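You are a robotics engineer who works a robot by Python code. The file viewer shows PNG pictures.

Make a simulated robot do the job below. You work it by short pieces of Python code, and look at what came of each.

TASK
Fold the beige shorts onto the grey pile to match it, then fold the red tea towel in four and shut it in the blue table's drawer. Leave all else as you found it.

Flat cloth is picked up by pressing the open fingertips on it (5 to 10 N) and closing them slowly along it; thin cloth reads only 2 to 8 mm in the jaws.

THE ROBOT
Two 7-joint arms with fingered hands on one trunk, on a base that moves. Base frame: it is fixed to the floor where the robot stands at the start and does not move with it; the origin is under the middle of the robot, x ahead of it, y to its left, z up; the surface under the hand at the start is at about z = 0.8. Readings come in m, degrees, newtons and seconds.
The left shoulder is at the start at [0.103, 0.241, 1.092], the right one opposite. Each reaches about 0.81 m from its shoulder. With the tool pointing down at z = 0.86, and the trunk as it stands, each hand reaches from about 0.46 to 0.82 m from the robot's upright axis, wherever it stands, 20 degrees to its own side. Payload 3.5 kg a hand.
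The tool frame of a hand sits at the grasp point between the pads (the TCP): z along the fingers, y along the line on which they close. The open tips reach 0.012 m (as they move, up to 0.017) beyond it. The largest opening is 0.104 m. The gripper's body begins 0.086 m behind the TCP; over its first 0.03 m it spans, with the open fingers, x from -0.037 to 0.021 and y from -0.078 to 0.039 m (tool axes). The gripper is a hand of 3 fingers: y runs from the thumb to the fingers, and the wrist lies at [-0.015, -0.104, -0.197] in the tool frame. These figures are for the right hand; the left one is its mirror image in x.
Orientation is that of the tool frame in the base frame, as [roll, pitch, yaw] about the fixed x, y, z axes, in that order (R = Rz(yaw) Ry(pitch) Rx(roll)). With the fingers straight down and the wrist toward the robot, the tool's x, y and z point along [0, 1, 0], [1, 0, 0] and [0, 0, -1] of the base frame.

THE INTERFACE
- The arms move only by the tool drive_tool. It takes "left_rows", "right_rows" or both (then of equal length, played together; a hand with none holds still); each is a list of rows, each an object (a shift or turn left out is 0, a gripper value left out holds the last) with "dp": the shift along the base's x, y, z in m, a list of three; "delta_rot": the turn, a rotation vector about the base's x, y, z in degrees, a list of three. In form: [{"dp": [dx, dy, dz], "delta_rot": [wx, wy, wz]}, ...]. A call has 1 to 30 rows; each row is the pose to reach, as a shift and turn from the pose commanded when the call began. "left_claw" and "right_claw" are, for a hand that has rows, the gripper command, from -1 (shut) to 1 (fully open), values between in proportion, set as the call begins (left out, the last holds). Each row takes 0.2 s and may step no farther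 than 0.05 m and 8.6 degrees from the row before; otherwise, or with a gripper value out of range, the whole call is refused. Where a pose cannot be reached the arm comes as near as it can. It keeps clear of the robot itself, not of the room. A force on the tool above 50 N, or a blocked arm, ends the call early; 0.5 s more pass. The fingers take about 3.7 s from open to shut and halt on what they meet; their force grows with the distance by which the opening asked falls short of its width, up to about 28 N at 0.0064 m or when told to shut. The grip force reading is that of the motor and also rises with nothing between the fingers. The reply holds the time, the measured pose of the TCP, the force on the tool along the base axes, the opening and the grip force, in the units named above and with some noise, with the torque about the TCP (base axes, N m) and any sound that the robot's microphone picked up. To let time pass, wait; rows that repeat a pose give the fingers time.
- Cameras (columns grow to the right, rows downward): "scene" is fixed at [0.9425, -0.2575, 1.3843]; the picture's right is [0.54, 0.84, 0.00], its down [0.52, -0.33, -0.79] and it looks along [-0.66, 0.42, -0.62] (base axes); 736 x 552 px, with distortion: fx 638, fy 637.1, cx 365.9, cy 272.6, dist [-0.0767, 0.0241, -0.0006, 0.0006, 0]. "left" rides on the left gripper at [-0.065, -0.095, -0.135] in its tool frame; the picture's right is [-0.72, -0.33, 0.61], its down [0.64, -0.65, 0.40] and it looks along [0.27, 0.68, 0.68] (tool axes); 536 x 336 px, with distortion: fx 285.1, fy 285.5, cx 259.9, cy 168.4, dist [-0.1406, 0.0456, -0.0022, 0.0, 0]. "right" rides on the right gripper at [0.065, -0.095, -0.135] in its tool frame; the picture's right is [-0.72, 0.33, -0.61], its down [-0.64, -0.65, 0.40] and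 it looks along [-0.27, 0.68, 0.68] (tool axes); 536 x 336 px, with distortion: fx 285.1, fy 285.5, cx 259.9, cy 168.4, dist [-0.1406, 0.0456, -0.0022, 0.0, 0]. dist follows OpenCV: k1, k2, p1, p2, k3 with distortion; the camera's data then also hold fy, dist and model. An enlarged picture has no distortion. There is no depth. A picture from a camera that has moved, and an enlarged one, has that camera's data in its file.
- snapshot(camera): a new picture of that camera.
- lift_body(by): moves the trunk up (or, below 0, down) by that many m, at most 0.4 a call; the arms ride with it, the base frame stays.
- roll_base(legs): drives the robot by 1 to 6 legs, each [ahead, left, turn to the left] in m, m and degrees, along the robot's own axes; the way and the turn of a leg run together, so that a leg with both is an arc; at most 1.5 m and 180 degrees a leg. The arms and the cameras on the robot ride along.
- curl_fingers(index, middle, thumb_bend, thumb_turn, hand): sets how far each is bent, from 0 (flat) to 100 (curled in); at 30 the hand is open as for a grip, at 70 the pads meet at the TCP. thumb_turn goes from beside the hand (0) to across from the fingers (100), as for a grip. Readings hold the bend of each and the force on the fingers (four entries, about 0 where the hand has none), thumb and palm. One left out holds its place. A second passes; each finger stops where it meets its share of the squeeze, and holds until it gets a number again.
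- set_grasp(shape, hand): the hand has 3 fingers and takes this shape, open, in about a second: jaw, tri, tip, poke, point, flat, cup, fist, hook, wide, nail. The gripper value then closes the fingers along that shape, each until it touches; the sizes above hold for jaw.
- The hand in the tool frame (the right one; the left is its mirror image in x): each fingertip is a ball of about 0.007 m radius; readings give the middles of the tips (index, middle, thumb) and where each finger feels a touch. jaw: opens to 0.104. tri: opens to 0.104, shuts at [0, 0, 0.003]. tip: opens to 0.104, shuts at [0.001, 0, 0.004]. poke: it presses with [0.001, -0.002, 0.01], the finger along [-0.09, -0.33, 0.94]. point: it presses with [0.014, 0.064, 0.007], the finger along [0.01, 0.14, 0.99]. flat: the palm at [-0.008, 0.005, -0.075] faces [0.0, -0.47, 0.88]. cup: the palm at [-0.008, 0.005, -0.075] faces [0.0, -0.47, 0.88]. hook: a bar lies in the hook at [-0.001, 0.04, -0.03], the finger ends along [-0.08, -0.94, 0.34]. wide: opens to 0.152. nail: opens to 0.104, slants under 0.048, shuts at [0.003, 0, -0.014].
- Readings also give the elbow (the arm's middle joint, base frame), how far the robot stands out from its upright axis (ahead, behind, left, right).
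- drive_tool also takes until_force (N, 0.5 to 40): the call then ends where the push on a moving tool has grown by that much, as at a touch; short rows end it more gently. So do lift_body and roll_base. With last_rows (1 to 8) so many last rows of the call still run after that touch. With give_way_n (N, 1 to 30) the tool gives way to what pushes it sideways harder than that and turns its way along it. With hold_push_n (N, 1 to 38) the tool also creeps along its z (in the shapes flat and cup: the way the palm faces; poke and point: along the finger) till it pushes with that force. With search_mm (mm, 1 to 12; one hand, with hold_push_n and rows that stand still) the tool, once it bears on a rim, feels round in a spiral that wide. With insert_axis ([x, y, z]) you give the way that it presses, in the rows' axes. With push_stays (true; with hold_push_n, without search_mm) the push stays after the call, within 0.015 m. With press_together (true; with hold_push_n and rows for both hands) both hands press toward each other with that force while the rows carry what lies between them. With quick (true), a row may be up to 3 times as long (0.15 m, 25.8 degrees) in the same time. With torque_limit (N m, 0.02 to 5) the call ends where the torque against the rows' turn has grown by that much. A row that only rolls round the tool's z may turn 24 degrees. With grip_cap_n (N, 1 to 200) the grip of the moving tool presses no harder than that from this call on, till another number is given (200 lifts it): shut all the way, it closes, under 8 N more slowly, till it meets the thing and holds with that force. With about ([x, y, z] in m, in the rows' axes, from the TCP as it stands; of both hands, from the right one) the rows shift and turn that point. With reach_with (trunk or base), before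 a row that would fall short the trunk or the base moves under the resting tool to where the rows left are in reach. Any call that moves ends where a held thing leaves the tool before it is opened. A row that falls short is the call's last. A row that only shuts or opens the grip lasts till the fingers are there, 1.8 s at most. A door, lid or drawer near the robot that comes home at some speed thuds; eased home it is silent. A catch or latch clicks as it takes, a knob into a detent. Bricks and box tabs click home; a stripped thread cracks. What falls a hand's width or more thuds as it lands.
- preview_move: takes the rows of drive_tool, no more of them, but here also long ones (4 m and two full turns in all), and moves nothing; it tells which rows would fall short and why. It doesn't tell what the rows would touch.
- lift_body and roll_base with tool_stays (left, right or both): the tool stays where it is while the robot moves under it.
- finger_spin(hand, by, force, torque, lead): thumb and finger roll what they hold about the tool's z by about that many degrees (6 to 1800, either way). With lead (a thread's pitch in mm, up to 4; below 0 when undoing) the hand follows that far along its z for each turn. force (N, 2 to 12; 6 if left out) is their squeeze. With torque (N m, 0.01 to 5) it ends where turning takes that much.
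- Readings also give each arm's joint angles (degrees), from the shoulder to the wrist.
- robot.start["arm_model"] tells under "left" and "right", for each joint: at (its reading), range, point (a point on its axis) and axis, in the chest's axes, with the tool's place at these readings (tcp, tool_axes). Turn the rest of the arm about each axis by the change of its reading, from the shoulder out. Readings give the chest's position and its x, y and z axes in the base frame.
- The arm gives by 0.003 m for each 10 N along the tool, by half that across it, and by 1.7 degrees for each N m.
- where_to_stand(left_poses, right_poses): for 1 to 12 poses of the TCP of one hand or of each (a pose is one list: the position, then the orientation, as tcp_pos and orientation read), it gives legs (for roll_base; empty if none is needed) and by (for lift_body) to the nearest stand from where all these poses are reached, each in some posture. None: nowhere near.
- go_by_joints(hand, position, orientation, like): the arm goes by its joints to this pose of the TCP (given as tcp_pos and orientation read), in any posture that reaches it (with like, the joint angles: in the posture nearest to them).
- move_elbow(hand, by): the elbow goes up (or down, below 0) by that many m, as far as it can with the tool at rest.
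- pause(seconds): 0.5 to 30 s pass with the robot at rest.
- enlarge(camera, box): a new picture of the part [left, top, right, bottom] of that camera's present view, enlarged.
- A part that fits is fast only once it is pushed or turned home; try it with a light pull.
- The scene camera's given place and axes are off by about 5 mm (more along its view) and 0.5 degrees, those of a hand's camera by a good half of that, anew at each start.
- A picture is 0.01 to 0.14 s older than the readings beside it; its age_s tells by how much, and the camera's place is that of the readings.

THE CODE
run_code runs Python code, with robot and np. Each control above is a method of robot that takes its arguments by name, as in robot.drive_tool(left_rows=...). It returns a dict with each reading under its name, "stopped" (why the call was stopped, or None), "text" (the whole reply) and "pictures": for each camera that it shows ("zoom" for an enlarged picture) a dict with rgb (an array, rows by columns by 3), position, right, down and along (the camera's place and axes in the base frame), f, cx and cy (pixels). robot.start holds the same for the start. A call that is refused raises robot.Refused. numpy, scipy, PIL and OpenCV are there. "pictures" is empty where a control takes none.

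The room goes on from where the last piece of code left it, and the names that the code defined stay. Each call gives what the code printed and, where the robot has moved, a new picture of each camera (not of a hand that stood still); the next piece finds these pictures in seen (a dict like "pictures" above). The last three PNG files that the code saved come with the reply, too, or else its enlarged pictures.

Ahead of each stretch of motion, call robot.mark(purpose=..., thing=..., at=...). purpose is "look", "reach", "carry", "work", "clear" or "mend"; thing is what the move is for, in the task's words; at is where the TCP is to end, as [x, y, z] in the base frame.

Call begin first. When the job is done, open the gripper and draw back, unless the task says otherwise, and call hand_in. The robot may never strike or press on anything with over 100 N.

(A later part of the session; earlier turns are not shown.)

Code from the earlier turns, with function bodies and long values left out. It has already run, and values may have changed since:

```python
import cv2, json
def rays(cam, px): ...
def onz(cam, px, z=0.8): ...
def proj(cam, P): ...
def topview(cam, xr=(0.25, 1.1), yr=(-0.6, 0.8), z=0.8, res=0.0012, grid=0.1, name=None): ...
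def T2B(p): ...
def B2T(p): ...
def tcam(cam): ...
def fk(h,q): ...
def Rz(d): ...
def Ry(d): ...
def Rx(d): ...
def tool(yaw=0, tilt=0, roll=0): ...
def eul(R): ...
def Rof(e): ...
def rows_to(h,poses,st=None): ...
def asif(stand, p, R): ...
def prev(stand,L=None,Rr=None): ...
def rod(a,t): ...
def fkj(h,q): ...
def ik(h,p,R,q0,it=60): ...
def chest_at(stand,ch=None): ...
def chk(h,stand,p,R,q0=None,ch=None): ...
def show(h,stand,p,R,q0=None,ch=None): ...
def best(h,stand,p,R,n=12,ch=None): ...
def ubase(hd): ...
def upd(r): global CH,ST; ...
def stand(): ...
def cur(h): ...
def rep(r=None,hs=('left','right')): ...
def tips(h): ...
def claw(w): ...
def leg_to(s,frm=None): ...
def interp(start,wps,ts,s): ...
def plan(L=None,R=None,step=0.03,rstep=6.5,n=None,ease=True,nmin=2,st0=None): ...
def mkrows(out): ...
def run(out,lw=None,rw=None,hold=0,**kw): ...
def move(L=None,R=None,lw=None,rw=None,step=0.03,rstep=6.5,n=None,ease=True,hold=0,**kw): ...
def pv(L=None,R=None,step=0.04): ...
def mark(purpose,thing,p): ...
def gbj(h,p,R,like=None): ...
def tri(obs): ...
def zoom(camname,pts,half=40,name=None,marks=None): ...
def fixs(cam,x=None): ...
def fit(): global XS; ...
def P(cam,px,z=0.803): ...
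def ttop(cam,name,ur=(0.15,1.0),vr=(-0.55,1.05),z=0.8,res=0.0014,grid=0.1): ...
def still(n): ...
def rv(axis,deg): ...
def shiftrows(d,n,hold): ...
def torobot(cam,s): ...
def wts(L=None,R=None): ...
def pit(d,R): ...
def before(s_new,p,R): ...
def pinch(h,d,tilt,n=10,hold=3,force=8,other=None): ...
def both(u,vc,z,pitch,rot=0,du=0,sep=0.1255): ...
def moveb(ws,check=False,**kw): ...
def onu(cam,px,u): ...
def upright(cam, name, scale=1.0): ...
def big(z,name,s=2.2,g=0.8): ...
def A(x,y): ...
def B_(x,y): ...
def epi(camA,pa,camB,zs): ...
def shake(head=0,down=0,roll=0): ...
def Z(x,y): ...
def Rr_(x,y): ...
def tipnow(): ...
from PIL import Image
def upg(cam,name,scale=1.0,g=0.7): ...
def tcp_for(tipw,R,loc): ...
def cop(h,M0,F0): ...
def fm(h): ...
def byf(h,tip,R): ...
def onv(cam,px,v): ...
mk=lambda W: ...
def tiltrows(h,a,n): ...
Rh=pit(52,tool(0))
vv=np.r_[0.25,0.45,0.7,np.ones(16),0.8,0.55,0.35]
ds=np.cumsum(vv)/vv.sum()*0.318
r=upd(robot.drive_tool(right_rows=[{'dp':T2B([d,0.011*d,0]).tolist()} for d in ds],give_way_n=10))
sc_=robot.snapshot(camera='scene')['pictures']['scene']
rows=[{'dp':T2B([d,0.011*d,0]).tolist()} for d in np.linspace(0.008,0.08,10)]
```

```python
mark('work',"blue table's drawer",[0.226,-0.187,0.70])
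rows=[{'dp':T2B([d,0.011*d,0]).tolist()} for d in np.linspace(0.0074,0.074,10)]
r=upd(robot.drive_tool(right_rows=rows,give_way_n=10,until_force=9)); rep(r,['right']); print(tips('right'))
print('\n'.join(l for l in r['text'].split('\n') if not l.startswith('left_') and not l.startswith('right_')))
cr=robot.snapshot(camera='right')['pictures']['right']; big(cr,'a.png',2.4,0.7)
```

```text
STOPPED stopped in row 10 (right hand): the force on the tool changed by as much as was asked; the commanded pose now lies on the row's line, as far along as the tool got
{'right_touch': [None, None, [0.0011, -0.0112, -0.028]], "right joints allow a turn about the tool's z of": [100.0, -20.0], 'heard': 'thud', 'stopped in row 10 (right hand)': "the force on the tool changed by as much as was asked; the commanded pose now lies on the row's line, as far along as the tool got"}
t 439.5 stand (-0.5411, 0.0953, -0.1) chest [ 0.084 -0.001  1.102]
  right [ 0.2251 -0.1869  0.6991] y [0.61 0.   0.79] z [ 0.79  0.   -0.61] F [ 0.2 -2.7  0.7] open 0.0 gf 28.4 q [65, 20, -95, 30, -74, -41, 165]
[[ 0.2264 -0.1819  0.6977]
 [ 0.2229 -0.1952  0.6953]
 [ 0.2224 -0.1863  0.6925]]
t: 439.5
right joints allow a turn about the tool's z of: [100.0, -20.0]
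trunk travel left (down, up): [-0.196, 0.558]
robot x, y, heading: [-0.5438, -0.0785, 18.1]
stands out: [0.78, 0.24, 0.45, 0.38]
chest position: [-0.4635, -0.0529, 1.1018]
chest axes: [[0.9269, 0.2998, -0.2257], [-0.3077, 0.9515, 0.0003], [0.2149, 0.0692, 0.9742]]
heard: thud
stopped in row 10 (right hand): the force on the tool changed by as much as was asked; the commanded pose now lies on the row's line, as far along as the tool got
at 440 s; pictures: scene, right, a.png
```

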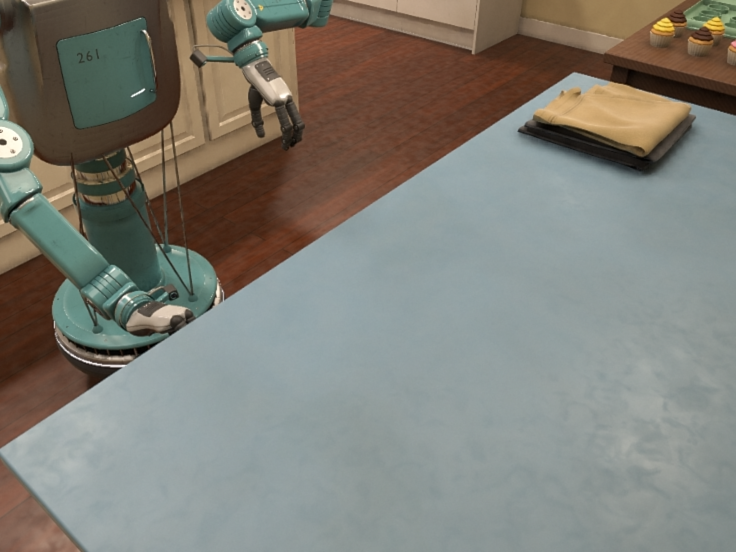

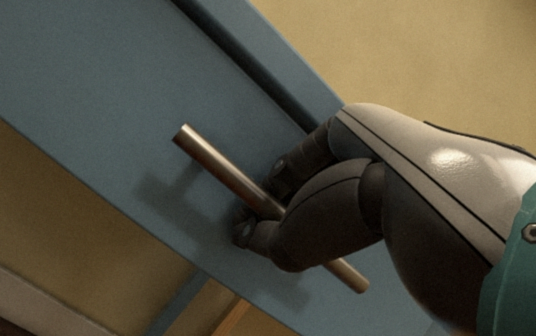

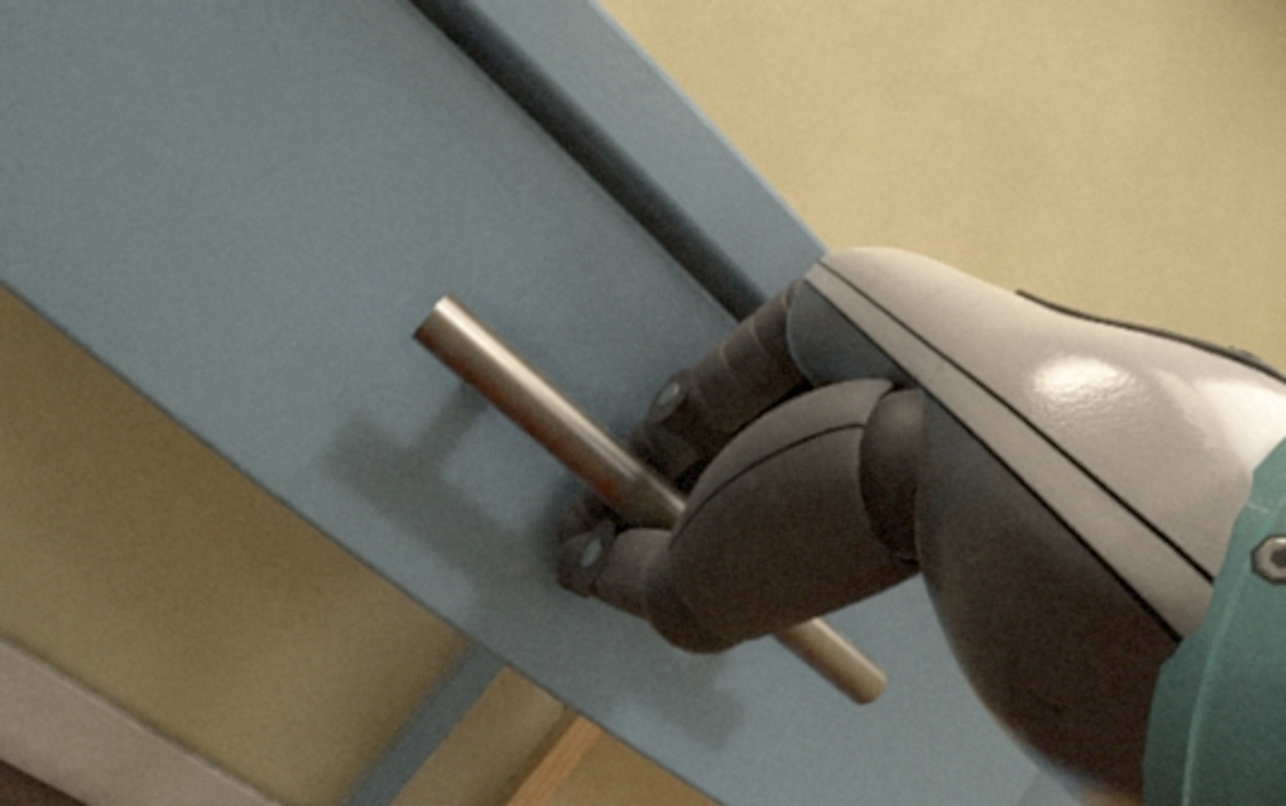

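```python
mark('clear',"blue table's drawer",[0.03,-0.19,0.80])
p0,R0=cur('right'); zt=R0[:,2]; yt=R0[:,1]
r=run({'right':[(p0-zt*0.005-yt*0.001,R0),(p0-zt*0.010-yt*0.002,R0)]})
r=run({'right':[(p0-zt*s_-yt*0.0035,R0) for s_ in (0.011,0.012,0.013,0.014,0.015,0.016,0.018)]},rw=0.032); rep(r,['right'])
r=move(R=[(p0-zt*0.07-yt*0.004,R0),([0.10,-0.187,0.772],pit(50,tool(0)))],step=0.016); rep(r,['right'])
cr=robot.snapshot(camera='right')['pictures']['right']; H3=cr
im=np.clip(255*(cr['rgb']/255.)**0.75,0,255).astype(np.uint8)
ref=np.array([[0.2012,-0.1191,0.7114],[0.2051,-0.2649,0.7102],[0.24,0.0215,0.768],[0.24,-0.3975,0.768]])
for m in proj(cr,T2B(ref)): cv2.drawMarker(im,(int(round(m[0])),int(round(m[1]))),(0,255,0),cv2.MARKER_CROSS,6,1)
Image.fromarray(im).resize((1340,840),Image.BICUBIC).save('a.png')
cl=robot.snapshot(camera='left')['pictures']['left']; big(cl,'l.png',2.4,0.75)
```

```text
{'right_touch': [None, [-0.0114, 0.0432, -0.0012], None], "right joints allow a turn about the tool's z of": [160.0, -60.0]}
t 442.2 stand (-0.5413, 0.0952, -0.1) chest [ 0.084 -0.     1.102]
  right [ 0.2079 -0.188   0.7105] y [0.61 0.   0.79] z [ 0.79  0.   -0.61] F [-1.5 -1.5 -0.8] open 0.034 gf 0.0 q [64, 28, -92, 47, -68, -43, 152]
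{"right joints allow a turn about the tool's z of": [240.0, -100.0]}
t 444.8 stand (-0.5413, 0.0952, -0.1) chest [ 0.084 -0.     1.102]
  right [ 0.1007 -0.1867  0.7711] y [0.65 0.01 0.76] z [ 0.76  0.   -0.65] F [ 2.  -1.8  0.9] open 0.0329 gf 0.0 q [62, 53, -89, 97, -49, -54, 123]
at 445 s; pictures: scene, right, a.png, l.png
```

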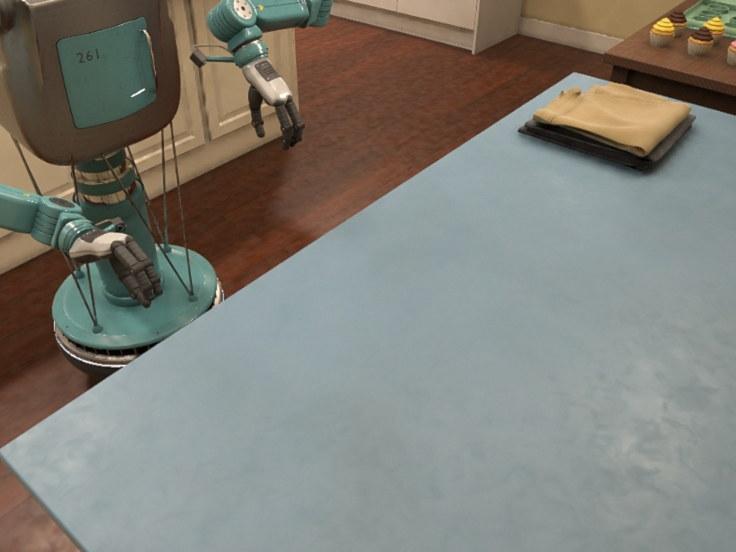

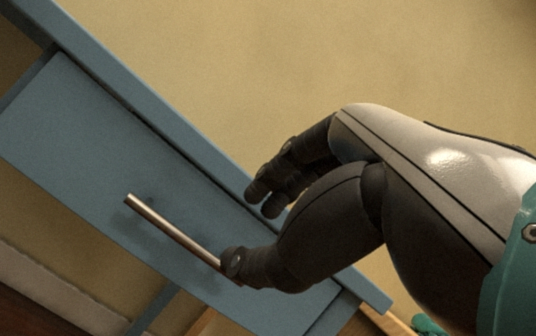

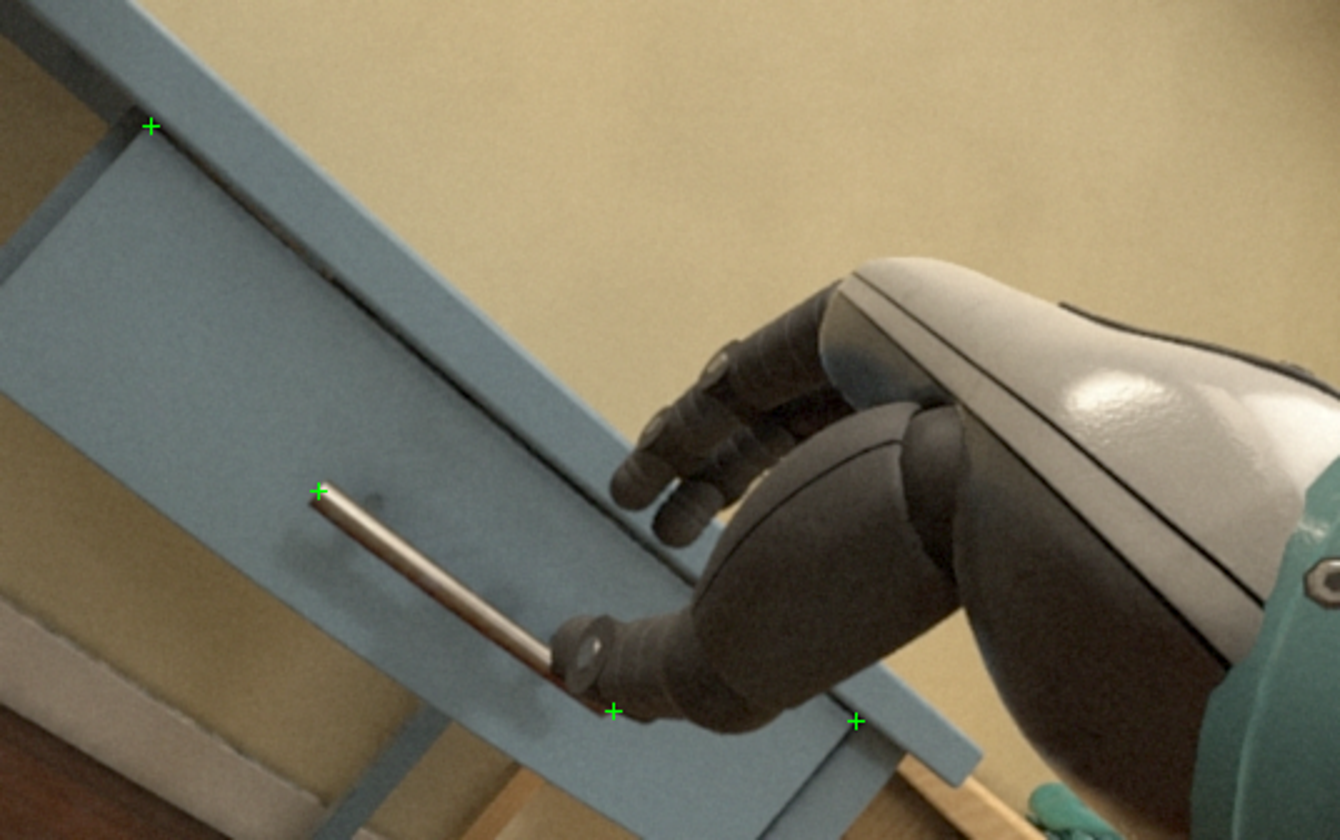

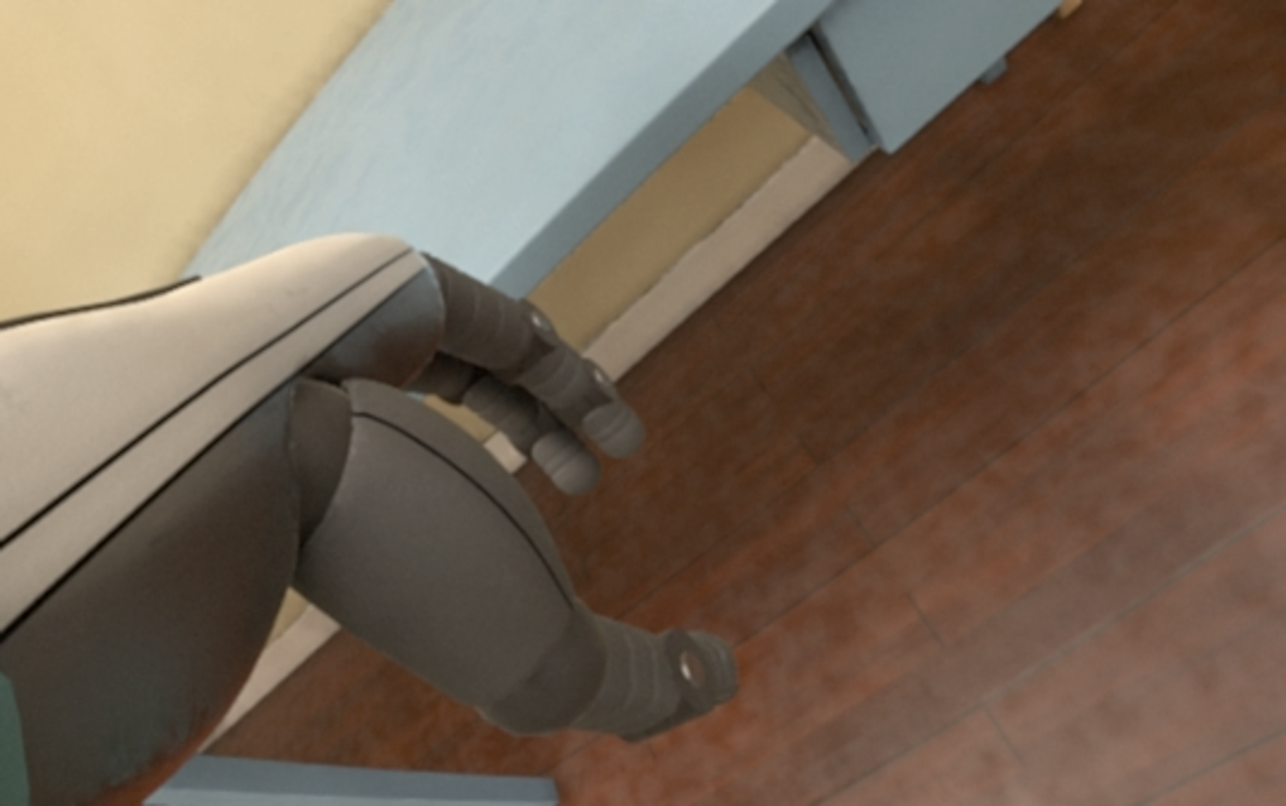

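```python
mark('clear',"blue table's drawer",[0.0,-0.17,0.83])
pl,Rl=cur('left')
r=move(R=[([0.0,-0.17,0.83],pit(35,tool(0)))],L=[(pl,Rl)],lw=0.104,rw=0.104,step=0.016); rep(r)
zl=zoom('left',[[0.24,0.03,0.70]],half=50); im=np.clip(255*(zl['rgb']/255.)**0.7,0,255).astype(np.uint8)
for m in proj(zl,T2B(np.array([[0.24,0.0215,0.651],[0.23,0.0215,0.651]]))): cv2.drawMarker(im,(int(round(m[0])),int(round(m[1]))),(0,255,0),cv2.MARKER_CROSS,6,1)
Image.fromarray(im).resize((1072,664),Image.BICUBIC).save('l.png')
z=robot.enlarge(camera='scene',box=[496,0,736,185])['pictures']['zoom']; big(z,'a.png',1.6)
s0=robot.start['pictures']['scene']['rgb']; s1=robot.snapshot(camera='scene')['pictures']['scene']['rgb']
Image.fromarray(np.hstack([s0,s1])).save('b.png')
```

```text
{"left joints allow a turn about the tool's z of": [230.0, -100.0], "right joints allow a turn about the tool's z of": [70.0, -70.0]}
t 447.3 stand (-0.5413, 0.0952, -0.1) chest [ 0.084 -0.     1.103]
  left [-0.0134  0.1927  0.8501] y [ 1.    0.01 -0.  ] z [-0. -0. -1.] F [-0.  -0.1 -0.1] open 0.0988 gf 0.2 q [83, 34, -78, 118, 39, -92, 80]
  right [-0.0003 -0.1699  0.8302] y [ 0.82 -0.    0.58] z [ 0.58  0.   -0.82] F [ 1.7 -1.3  0.3] open 0.0969 gf 0.1 q [68, 69, -89, 131, -20, -63, 99]
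at 449 s; pictures: scene, right, left, l.png, a.png, b.png
```

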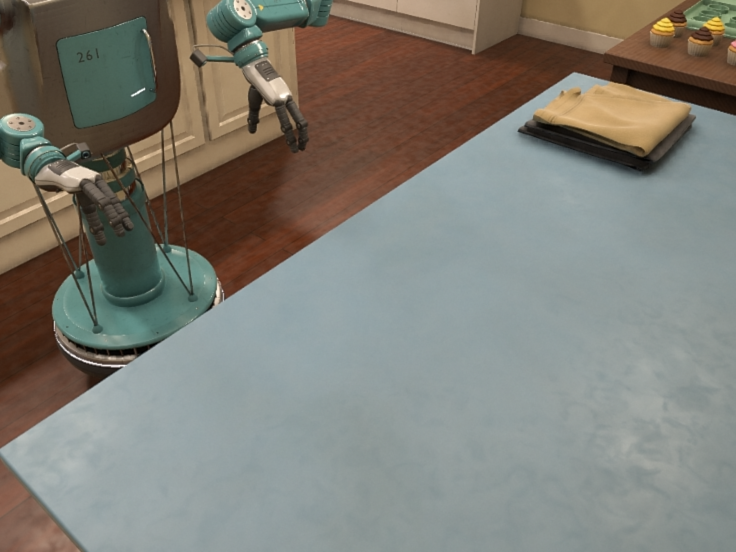

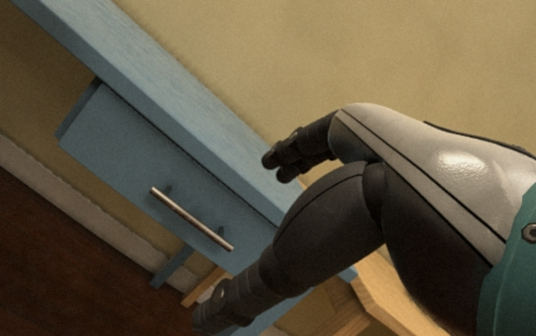

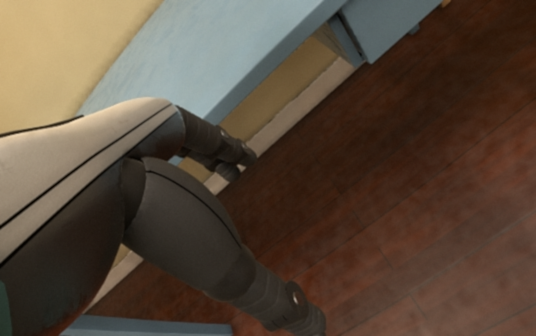

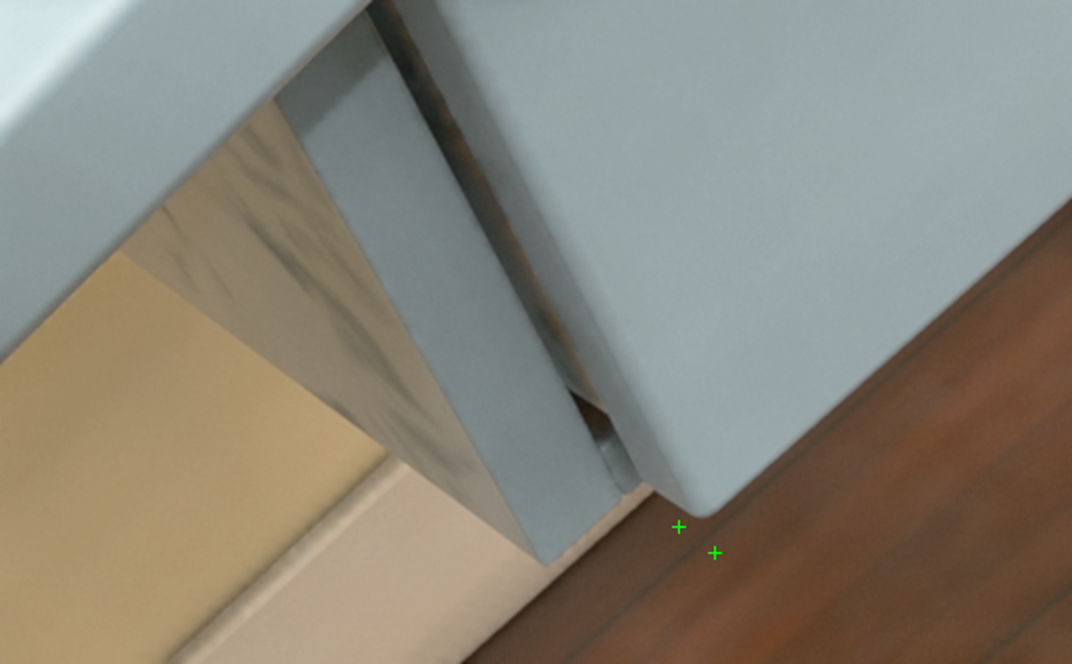

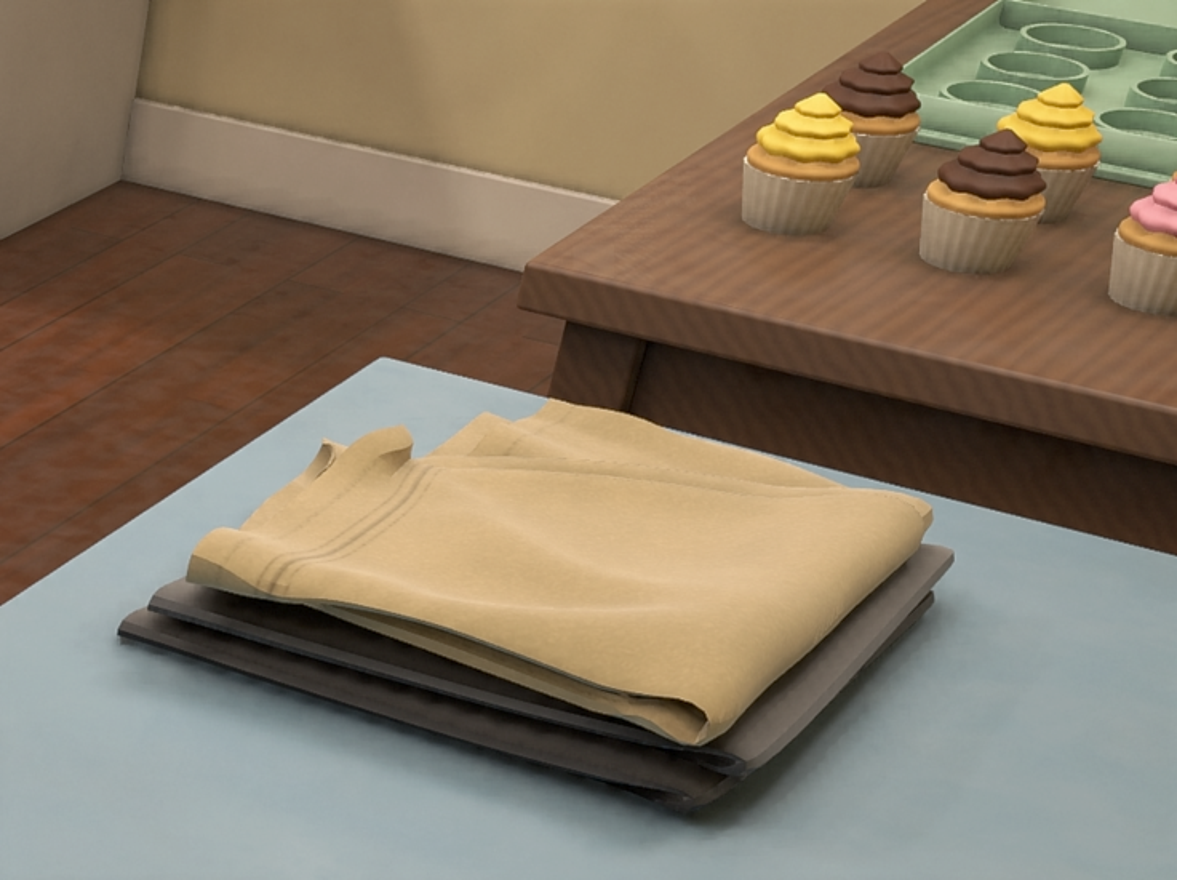

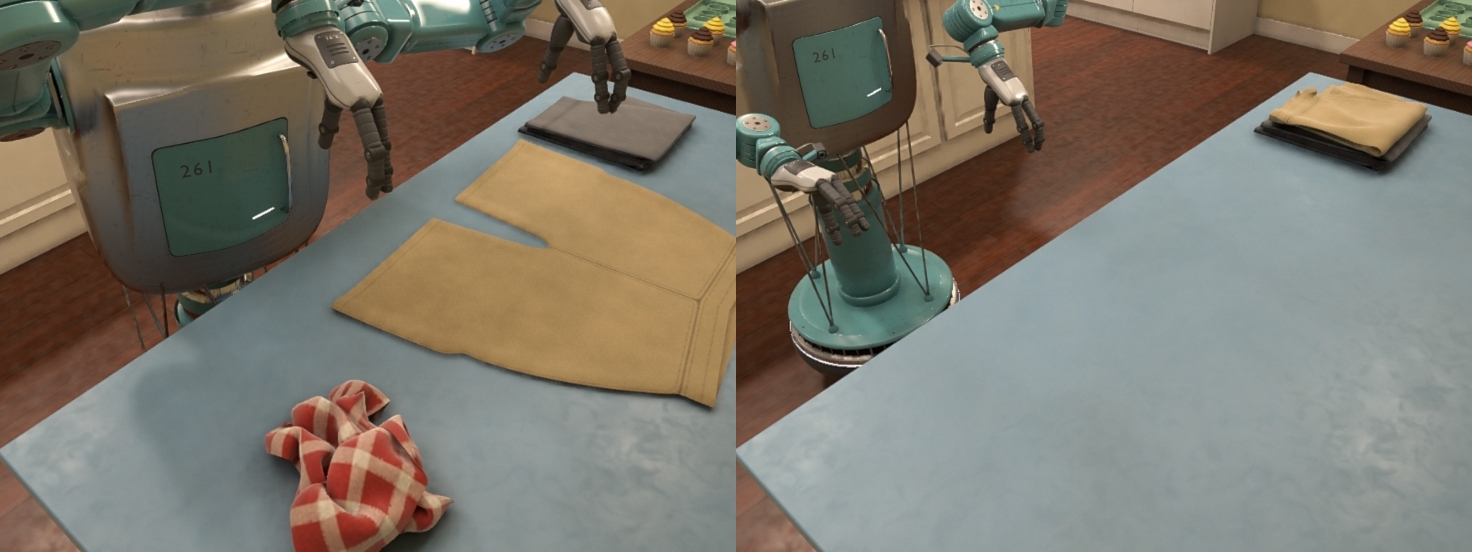

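Request:
hand_in()

```text
Handed in.
```

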